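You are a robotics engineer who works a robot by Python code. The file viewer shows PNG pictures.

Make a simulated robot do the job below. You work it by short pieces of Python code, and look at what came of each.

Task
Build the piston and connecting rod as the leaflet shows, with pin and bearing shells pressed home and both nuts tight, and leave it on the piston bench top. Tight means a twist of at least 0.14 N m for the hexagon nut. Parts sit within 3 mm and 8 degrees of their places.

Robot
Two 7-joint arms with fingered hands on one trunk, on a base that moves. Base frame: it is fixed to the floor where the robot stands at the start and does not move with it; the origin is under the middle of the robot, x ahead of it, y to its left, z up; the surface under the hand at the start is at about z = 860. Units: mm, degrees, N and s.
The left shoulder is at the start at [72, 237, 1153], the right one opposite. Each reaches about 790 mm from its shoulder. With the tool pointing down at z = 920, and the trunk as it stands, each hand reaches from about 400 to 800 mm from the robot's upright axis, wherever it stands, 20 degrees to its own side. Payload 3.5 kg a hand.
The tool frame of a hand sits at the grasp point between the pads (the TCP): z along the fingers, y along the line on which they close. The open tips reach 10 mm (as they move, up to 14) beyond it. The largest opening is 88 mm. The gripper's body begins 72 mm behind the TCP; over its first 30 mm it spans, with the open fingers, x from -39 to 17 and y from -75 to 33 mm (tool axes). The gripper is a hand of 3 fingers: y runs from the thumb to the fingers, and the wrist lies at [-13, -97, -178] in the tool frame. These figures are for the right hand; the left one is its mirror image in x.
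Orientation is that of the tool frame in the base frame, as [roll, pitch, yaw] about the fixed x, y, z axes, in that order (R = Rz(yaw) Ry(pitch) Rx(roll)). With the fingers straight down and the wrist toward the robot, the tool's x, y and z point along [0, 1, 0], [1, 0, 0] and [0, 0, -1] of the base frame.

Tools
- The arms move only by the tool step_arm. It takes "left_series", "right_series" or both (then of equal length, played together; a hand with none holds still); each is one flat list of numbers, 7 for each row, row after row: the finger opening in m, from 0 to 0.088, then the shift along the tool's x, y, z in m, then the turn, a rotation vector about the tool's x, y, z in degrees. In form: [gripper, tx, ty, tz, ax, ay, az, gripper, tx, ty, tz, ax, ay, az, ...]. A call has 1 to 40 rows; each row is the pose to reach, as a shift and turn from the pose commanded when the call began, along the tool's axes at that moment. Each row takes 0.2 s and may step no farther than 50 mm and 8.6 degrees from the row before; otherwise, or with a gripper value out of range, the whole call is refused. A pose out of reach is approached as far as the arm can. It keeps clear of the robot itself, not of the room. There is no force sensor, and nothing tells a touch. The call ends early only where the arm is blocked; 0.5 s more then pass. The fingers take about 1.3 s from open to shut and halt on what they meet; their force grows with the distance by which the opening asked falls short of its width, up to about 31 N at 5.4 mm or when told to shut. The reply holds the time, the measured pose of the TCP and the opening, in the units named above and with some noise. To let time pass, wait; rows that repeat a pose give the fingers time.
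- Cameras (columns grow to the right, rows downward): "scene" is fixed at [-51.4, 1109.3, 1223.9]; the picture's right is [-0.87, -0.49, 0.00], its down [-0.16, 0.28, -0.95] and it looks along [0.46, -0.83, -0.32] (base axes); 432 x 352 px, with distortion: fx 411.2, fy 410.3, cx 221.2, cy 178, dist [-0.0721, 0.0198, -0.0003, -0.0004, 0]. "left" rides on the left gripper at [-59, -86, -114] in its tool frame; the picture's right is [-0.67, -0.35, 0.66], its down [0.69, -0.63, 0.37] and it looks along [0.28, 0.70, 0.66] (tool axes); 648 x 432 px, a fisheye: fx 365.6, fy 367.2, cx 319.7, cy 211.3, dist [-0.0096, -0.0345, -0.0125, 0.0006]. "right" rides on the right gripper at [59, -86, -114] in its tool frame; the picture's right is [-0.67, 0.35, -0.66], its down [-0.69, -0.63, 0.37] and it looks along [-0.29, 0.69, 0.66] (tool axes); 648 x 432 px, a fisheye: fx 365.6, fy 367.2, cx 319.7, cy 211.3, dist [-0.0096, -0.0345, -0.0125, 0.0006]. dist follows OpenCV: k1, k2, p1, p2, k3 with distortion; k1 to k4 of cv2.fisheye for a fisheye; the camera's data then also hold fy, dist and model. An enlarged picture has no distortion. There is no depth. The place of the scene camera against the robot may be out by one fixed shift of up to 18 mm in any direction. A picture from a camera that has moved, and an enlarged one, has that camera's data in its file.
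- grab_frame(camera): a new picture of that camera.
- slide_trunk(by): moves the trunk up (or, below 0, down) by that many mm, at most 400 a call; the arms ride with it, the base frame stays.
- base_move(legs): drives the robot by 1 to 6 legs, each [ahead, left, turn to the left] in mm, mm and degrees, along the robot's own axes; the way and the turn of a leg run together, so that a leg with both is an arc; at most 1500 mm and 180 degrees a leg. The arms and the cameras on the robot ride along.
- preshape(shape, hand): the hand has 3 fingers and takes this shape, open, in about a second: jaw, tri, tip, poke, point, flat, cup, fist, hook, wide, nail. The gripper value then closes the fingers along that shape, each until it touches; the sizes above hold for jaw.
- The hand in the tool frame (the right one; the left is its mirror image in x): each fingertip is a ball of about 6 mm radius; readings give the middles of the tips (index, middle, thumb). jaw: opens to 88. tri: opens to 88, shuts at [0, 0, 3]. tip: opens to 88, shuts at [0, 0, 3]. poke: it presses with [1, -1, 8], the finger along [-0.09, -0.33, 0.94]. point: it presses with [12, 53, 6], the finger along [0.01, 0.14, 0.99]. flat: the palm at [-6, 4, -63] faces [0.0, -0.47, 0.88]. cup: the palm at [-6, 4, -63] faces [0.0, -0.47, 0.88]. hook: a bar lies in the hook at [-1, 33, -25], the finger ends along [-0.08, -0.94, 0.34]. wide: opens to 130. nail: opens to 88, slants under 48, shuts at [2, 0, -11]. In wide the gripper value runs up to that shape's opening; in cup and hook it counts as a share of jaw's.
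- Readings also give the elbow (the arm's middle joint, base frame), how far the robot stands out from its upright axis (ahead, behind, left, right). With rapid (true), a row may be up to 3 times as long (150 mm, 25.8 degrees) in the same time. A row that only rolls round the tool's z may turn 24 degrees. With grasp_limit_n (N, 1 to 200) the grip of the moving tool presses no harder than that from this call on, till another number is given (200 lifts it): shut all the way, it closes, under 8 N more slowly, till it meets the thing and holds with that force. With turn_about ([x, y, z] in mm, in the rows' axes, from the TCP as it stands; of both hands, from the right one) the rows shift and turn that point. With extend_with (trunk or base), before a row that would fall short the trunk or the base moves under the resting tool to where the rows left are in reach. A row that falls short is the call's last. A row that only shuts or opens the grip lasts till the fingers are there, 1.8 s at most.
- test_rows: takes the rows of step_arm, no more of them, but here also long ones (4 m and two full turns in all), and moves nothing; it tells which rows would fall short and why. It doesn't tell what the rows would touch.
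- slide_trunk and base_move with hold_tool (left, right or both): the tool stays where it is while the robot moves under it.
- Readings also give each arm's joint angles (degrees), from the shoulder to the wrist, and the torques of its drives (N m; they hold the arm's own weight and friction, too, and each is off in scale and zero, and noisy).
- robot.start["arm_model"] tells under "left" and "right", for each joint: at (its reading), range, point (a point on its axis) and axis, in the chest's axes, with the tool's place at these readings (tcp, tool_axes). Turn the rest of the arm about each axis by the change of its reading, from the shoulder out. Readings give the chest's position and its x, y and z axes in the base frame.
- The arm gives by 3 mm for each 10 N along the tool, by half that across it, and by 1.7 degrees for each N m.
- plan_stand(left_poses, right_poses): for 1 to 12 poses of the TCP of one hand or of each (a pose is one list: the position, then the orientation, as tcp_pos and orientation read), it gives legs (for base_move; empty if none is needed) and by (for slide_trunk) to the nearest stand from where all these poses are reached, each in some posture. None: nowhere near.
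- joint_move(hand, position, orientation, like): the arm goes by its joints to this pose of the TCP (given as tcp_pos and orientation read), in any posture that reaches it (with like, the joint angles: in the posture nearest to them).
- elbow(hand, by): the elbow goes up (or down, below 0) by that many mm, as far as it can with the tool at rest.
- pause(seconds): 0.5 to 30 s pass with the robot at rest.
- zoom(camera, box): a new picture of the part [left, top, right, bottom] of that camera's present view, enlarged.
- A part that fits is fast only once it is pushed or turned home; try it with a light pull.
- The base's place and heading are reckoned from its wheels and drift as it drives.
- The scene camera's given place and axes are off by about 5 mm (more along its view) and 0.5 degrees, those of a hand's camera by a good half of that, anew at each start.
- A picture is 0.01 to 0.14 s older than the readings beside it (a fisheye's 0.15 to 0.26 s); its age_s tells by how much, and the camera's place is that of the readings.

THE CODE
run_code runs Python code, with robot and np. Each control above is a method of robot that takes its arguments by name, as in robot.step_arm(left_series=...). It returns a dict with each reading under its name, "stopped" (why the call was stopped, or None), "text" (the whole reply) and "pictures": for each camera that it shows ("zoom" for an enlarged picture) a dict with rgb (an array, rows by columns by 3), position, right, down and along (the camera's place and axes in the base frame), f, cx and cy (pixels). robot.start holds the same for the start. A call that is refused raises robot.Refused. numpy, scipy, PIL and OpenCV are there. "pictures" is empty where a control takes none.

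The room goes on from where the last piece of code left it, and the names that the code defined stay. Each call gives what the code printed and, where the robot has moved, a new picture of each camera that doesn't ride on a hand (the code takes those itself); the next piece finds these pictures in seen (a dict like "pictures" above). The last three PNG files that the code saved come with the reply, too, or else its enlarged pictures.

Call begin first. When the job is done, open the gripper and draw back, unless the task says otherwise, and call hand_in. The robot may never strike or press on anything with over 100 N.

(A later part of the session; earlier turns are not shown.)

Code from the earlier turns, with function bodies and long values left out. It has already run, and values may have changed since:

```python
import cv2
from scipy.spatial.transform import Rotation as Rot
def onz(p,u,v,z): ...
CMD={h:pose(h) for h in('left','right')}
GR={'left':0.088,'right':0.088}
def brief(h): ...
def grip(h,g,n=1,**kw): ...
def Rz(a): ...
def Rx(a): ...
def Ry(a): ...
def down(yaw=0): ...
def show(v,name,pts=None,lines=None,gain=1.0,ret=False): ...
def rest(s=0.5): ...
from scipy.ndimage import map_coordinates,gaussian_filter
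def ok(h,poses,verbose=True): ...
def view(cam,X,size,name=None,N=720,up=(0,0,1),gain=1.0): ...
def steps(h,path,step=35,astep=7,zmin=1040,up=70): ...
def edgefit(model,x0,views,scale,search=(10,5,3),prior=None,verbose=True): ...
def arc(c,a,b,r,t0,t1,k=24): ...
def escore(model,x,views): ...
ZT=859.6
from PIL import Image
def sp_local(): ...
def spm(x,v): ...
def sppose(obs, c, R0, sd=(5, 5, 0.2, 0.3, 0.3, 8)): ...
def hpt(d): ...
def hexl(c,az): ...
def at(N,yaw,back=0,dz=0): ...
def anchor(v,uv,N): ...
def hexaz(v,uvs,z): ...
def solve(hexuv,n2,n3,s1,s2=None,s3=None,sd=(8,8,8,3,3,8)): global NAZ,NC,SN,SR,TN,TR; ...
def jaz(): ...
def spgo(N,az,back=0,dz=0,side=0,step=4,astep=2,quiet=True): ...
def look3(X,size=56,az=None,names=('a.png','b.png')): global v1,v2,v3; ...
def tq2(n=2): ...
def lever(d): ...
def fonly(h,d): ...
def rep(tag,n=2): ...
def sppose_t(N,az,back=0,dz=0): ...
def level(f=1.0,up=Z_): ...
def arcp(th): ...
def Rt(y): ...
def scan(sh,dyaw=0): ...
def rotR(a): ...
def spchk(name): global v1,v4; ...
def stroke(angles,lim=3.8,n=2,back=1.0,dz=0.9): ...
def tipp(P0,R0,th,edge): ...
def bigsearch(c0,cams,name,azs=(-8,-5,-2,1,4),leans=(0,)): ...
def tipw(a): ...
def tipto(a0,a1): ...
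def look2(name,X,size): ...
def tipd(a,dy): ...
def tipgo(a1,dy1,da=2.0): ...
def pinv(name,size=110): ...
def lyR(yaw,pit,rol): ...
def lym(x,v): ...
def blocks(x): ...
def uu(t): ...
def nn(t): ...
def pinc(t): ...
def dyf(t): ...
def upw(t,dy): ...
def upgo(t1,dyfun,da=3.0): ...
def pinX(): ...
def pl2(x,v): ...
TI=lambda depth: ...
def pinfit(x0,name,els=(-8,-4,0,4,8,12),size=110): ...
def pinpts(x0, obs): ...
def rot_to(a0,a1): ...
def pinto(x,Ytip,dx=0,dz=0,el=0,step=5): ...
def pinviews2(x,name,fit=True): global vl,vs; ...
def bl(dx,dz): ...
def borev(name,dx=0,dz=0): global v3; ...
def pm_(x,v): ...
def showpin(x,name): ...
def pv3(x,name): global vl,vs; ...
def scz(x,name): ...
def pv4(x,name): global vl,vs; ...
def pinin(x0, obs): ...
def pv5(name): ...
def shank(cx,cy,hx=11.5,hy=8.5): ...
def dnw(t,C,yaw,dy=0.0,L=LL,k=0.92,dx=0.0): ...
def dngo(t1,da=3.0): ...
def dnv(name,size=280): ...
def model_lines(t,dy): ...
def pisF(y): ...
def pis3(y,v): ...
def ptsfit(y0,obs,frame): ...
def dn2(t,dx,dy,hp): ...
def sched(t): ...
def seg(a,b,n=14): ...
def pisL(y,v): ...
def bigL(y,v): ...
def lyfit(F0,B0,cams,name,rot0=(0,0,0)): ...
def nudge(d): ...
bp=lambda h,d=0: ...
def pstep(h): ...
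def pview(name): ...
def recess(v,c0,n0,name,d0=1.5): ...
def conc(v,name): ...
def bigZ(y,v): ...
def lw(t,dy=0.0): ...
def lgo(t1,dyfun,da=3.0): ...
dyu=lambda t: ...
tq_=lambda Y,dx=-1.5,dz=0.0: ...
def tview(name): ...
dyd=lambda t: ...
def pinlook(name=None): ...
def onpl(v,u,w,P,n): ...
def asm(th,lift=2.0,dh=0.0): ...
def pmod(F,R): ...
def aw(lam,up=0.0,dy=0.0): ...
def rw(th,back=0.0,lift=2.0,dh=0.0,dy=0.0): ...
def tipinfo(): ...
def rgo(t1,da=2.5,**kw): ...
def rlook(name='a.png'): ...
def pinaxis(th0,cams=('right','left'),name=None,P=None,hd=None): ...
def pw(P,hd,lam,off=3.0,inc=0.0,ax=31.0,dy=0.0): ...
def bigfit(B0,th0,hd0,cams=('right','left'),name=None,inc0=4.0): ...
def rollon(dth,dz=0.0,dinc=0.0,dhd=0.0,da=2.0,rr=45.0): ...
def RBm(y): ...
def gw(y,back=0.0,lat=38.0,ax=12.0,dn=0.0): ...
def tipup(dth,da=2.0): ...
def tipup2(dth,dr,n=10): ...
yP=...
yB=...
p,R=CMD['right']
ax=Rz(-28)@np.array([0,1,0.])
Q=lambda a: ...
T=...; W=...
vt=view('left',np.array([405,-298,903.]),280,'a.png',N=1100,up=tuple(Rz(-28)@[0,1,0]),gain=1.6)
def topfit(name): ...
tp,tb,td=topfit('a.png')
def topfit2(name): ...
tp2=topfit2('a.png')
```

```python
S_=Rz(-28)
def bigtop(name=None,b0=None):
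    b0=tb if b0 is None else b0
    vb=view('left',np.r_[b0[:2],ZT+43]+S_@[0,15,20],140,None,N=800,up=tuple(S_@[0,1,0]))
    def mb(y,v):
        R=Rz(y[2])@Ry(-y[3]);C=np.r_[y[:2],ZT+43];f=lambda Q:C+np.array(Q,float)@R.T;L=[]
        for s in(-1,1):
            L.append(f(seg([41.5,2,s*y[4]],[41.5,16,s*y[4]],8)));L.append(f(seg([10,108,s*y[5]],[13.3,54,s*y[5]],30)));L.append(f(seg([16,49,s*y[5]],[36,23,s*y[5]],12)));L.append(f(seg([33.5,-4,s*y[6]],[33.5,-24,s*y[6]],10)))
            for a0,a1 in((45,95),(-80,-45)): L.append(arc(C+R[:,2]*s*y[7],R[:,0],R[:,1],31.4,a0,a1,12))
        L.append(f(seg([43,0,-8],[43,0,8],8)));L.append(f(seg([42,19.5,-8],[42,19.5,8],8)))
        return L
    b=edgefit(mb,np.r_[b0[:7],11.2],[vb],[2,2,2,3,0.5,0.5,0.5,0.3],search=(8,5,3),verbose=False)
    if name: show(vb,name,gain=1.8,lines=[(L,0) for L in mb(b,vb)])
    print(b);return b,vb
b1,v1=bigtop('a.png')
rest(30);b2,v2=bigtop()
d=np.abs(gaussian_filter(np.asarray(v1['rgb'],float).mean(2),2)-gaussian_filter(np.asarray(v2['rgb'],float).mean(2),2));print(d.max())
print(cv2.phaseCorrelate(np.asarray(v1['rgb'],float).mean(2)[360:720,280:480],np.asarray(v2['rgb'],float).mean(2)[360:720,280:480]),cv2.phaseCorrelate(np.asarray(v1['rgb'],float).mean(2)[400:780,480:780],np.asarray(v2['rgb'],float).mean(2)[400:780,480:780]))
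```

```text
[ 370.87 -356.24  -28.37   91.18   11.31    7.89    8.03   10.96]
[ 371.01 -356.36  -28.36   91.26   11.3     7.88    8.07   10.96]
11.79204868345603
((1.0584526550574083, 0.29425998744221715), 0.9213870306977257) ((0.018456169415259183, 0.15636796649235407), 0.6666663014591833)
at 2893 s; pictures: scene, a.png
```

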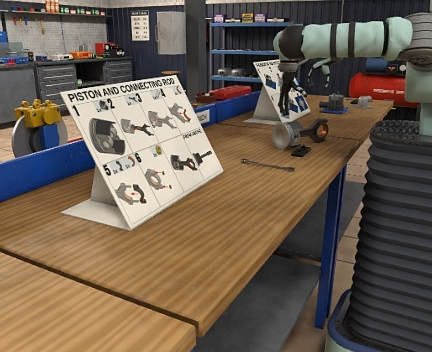

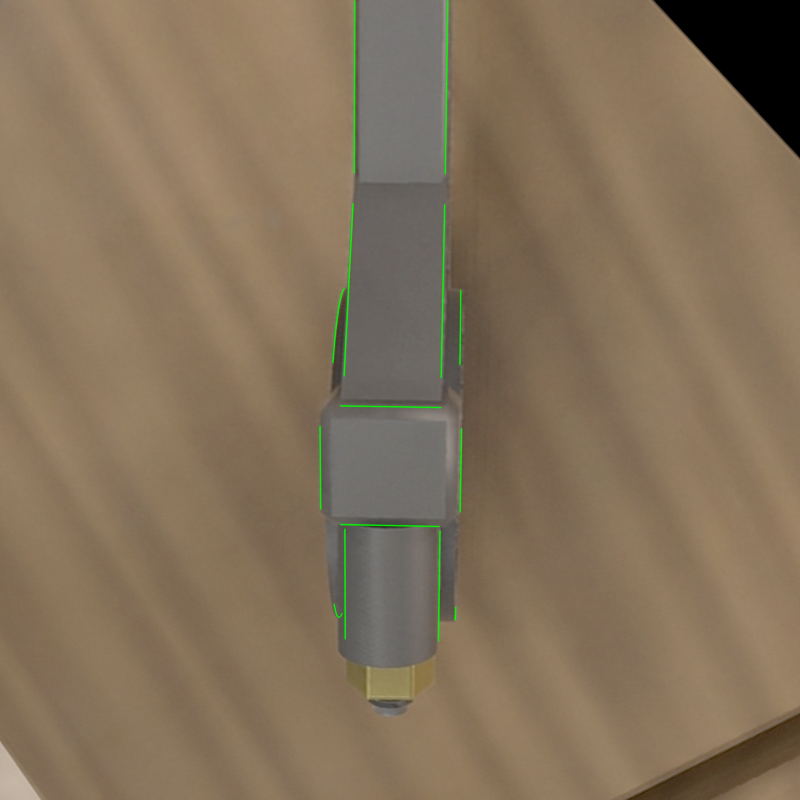

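```python
RV=down(-28)@Rx(-38)
W=[(T+[0,0,15],down(-28)@Rx(20)),(np.array([440,-200,1040.]),down(-28)),(np.array([425,-200,1015.]),RV),(np.array([425,-200,1000.]),RV)]
if ok('left',W): steps('left',W,step=20,astep=6,zmin=0)
rest(0.8)
Rp=Rz(tp2[2])@Ry(-tp2[3]);Fp=np.r_[tp2[:2],ZT+44.5]+Rp[:,2]*36.2;nF=Rp[:,2]
yl,nl,zl=recess(view('left',Fp,55,None,N=700),Fp,nF,'a.png')
v=view('left',np.r_[b2[:2],ZT+43],125,'b.png',N=900,gain=1.6)
```

```text
left: [430.5, -238.5, 1020.1] [-160.4, 0.1, 61.8] open 103.7 q [81.2, 42.1, -67.3, 107.8, 102.9, -98.9, 83.9] (array([ 1.3, -2.1, -2.3]), array([-0.3, -0.3, -0.2])) [330.9, 68.1, 1211.2]
left: [440.8, -198.4, 1038.7] [179.7, 0.1, 61.8] open 103.7 q [69.4, 54.0, -58.6, 124.4, 80.4, -89.3, 82.8] (array([ 0.8,  1.6, -1.3]), array([-0.2, -0.2, -0.2])) [289.6, 133.6, 1185.4]
left: [426.0, -200.5, 1014.1] [141.8, 0.2, 61.7] open 103.7 q [37.3, 55.2, -56.3, 138.5, 8.6, -66.8, 89.2] (array([ 1. , -0.5, -0.9]), array([-0.3, -0.1, -0.3])) [199.6, 175.5, 1073.1]
left: [425.7, -201.4, 999.0] [141.9, 0.2, 61.7] open 103.7 q [35.5, 54.3, -57.1, 136.8, 5.1, -64.8, 89.0] (array([ 0.7, -1.4, -1. ]), array([-0.2,  0. , -0.3])) [193.7, 174.7, 1067.5]
face [ 409.78 -207.77  903.69] n [-0.88  0.47 -0.04] recess [2.03 0.01 9.54] view angle 49.8
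at 2899 s; pictures: scene, a.png, b.png
```

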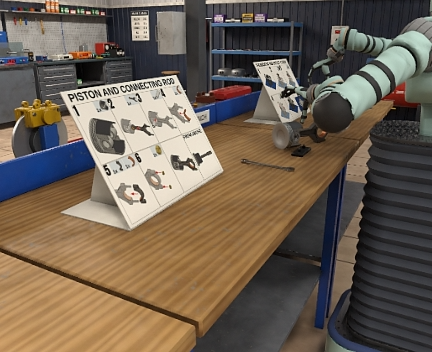

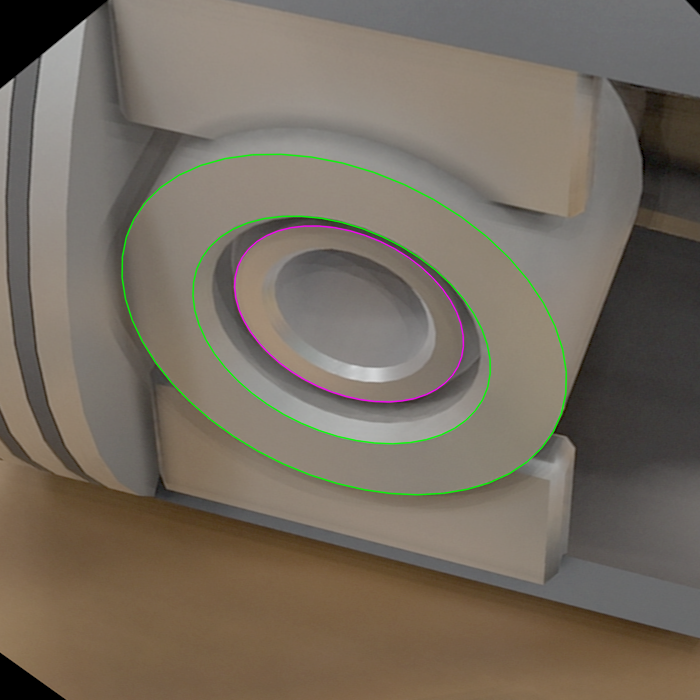

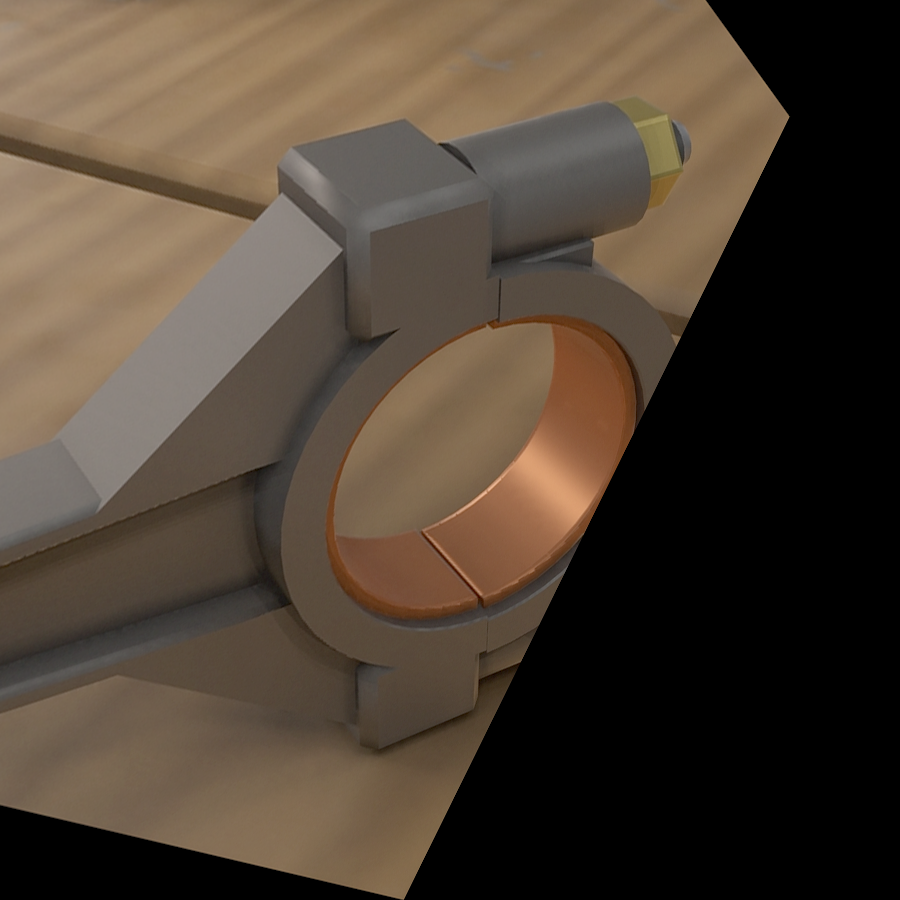

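```python
Bt=np.r_[b2[:2],ZT+43];Fp=yl[:3].copy();nF=nl.copy()
def snap(): return [np.asarray(view('left',c,s,None,N=600)['rgb'],float).mean(2) for c,s in((Bt+[0,0,30]+S_@[0,10,0],60),(Fp,60),(np.array([379,-200,875.]),60))]
A=snap();win=cv2.createHanningWindow((600,600),cv2.CV_64F)
for k in range(2):
    rest(30);B=snap();print([np.round(np.array(cv2.phaseCorrelate(a,b,win)[0])*0.1,2) for a,b in zip(A,B)],'mm: top block, pin face, holder')
yl,nl,zl=recess(view('left',Fp,55,None,N=700),Fp,nF,None)
view('scene',np.array([420,-200,890.]),420,'a.png',N=800,gain=1.4);
```

```text
[array([-0.06, -0.04]), array([-0.01, -0.08]), array([ 0.01, -0.08])] mm: top block, pin face, holder
[array([-0.05, -0.06]), array([-0.  , -0.08]), array([ 0.02, -0.08])] mm: top block, pin face, holder
face [ 409.79 -207.78  903.77] n [-0.88  0.47 -0.04] recess [2.01 0.01 9.54] view angle 49.8
at 2959 s; pictures: scene, a.png
```

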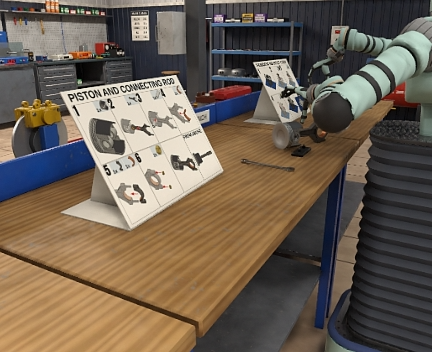

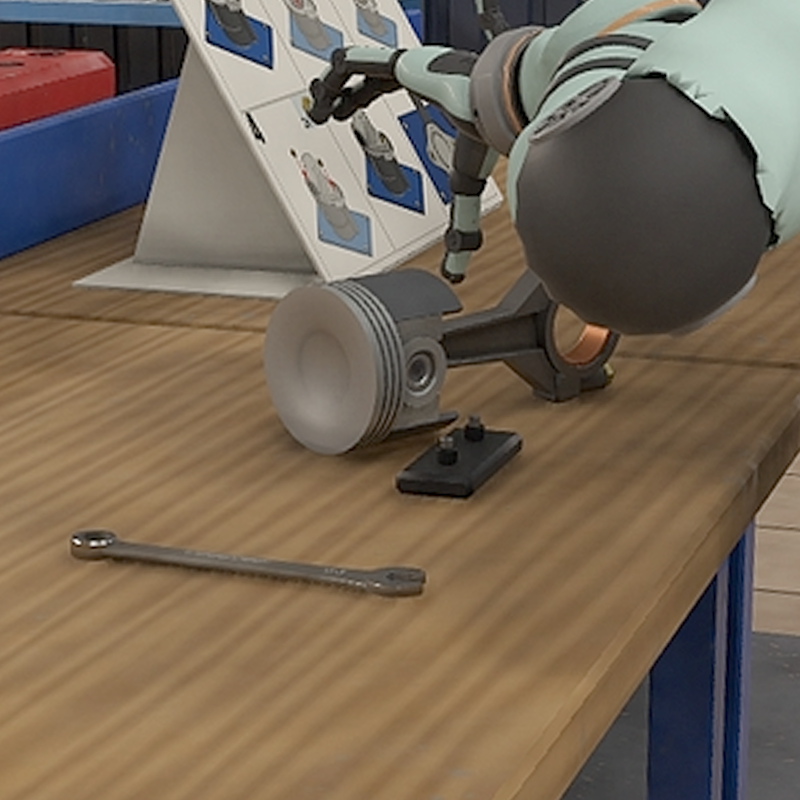

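```python
W=[(np.array([430,-180,1050.]),down(-22)@Rx(-28)),(np.array([460,-60,1110.]),down(-8)@Rx(-15))]
if ok('left',W): steps('left',W,step=25,astep=6,zmin=0)
GR['right']=0.088
W=[(np.array([450,-540,1100.]),down(-5))]
if ok('right',W): steps('right',W,step=20,astep=6,zmin=0)
rest(1.5);print(brief('left'),brief('right'))
vs=[view('scene',np.array([420,-200,900.]),460,None,N=750),view('left',np.array([415,-270,890.]),340,None,N=750)]
Image.fromarray(np.hstack([show(v,None,gain=1.4,ret=True) for v in vs])).save('a.png')
```

```text
left: [429.6, -180.1, 1050.9] [152.0, 0.2, 68.0] open 103.7 q [46.6, 56.3, -50.0, 141.8, 38.4, -86.8, 92.1] (array([-0.4, -0.1,  0.9]), array([-0.2,  0.1,  0. ])) [230.4, 174.3, 1108.5]
left: [460.6, -60.1, 1109.4] [164.9, 0.2, 82.0] open 103.7 q [55.1, 77.9, -38.8, 135.5, 73.9, -86.5, 90.4] (array([ 0.6, -0.1, -0.6]), array([-0.2, -0.1,  0. ])) [193.7, 225.6, 1217.7]
right: [449.5, -540.4, 1100.1] [-180.0, 0.0, 85.0] open 81.1 q [56.2, 78.6, -36.0, 128.4, 95.5, -103.2, 97.8] (array([-0.5, -0.4,  0.1]), array([0., 0., 0.])) [194.2, -778.0, 1219.4]
left: [460.3, -60.2, 1109.6] [164.9, 0.1, 81.9] open 103.7 q [55.1, 78.0, -38.7, 135.6, 73.9, -86.5, 90.4] right: [449.3, -540.3, 1099.8] [-179.9, 0.0, 85.0] open 81.1 q [56.2, 78.6, -36.0, 128.4, 95.5, -103.2, 97.8]
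at 2964 s; pictures: scene, a.png
```

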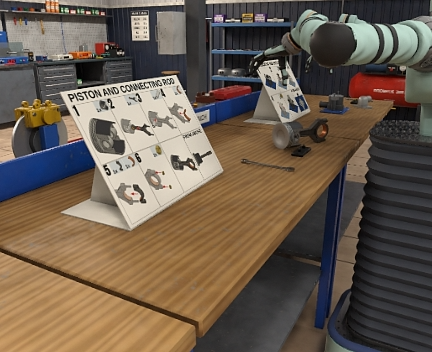

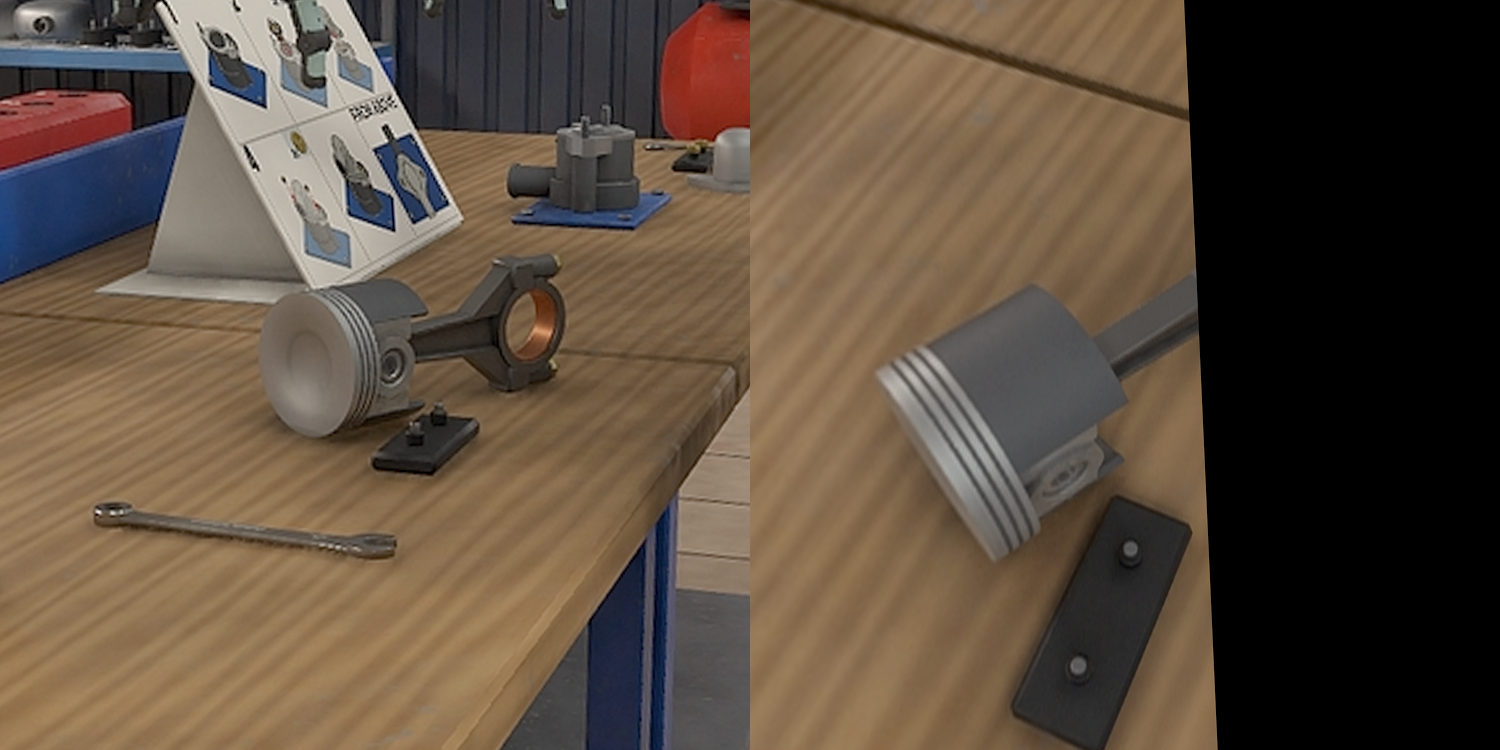

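Request:
hand_in()

```text
Handed in.
```

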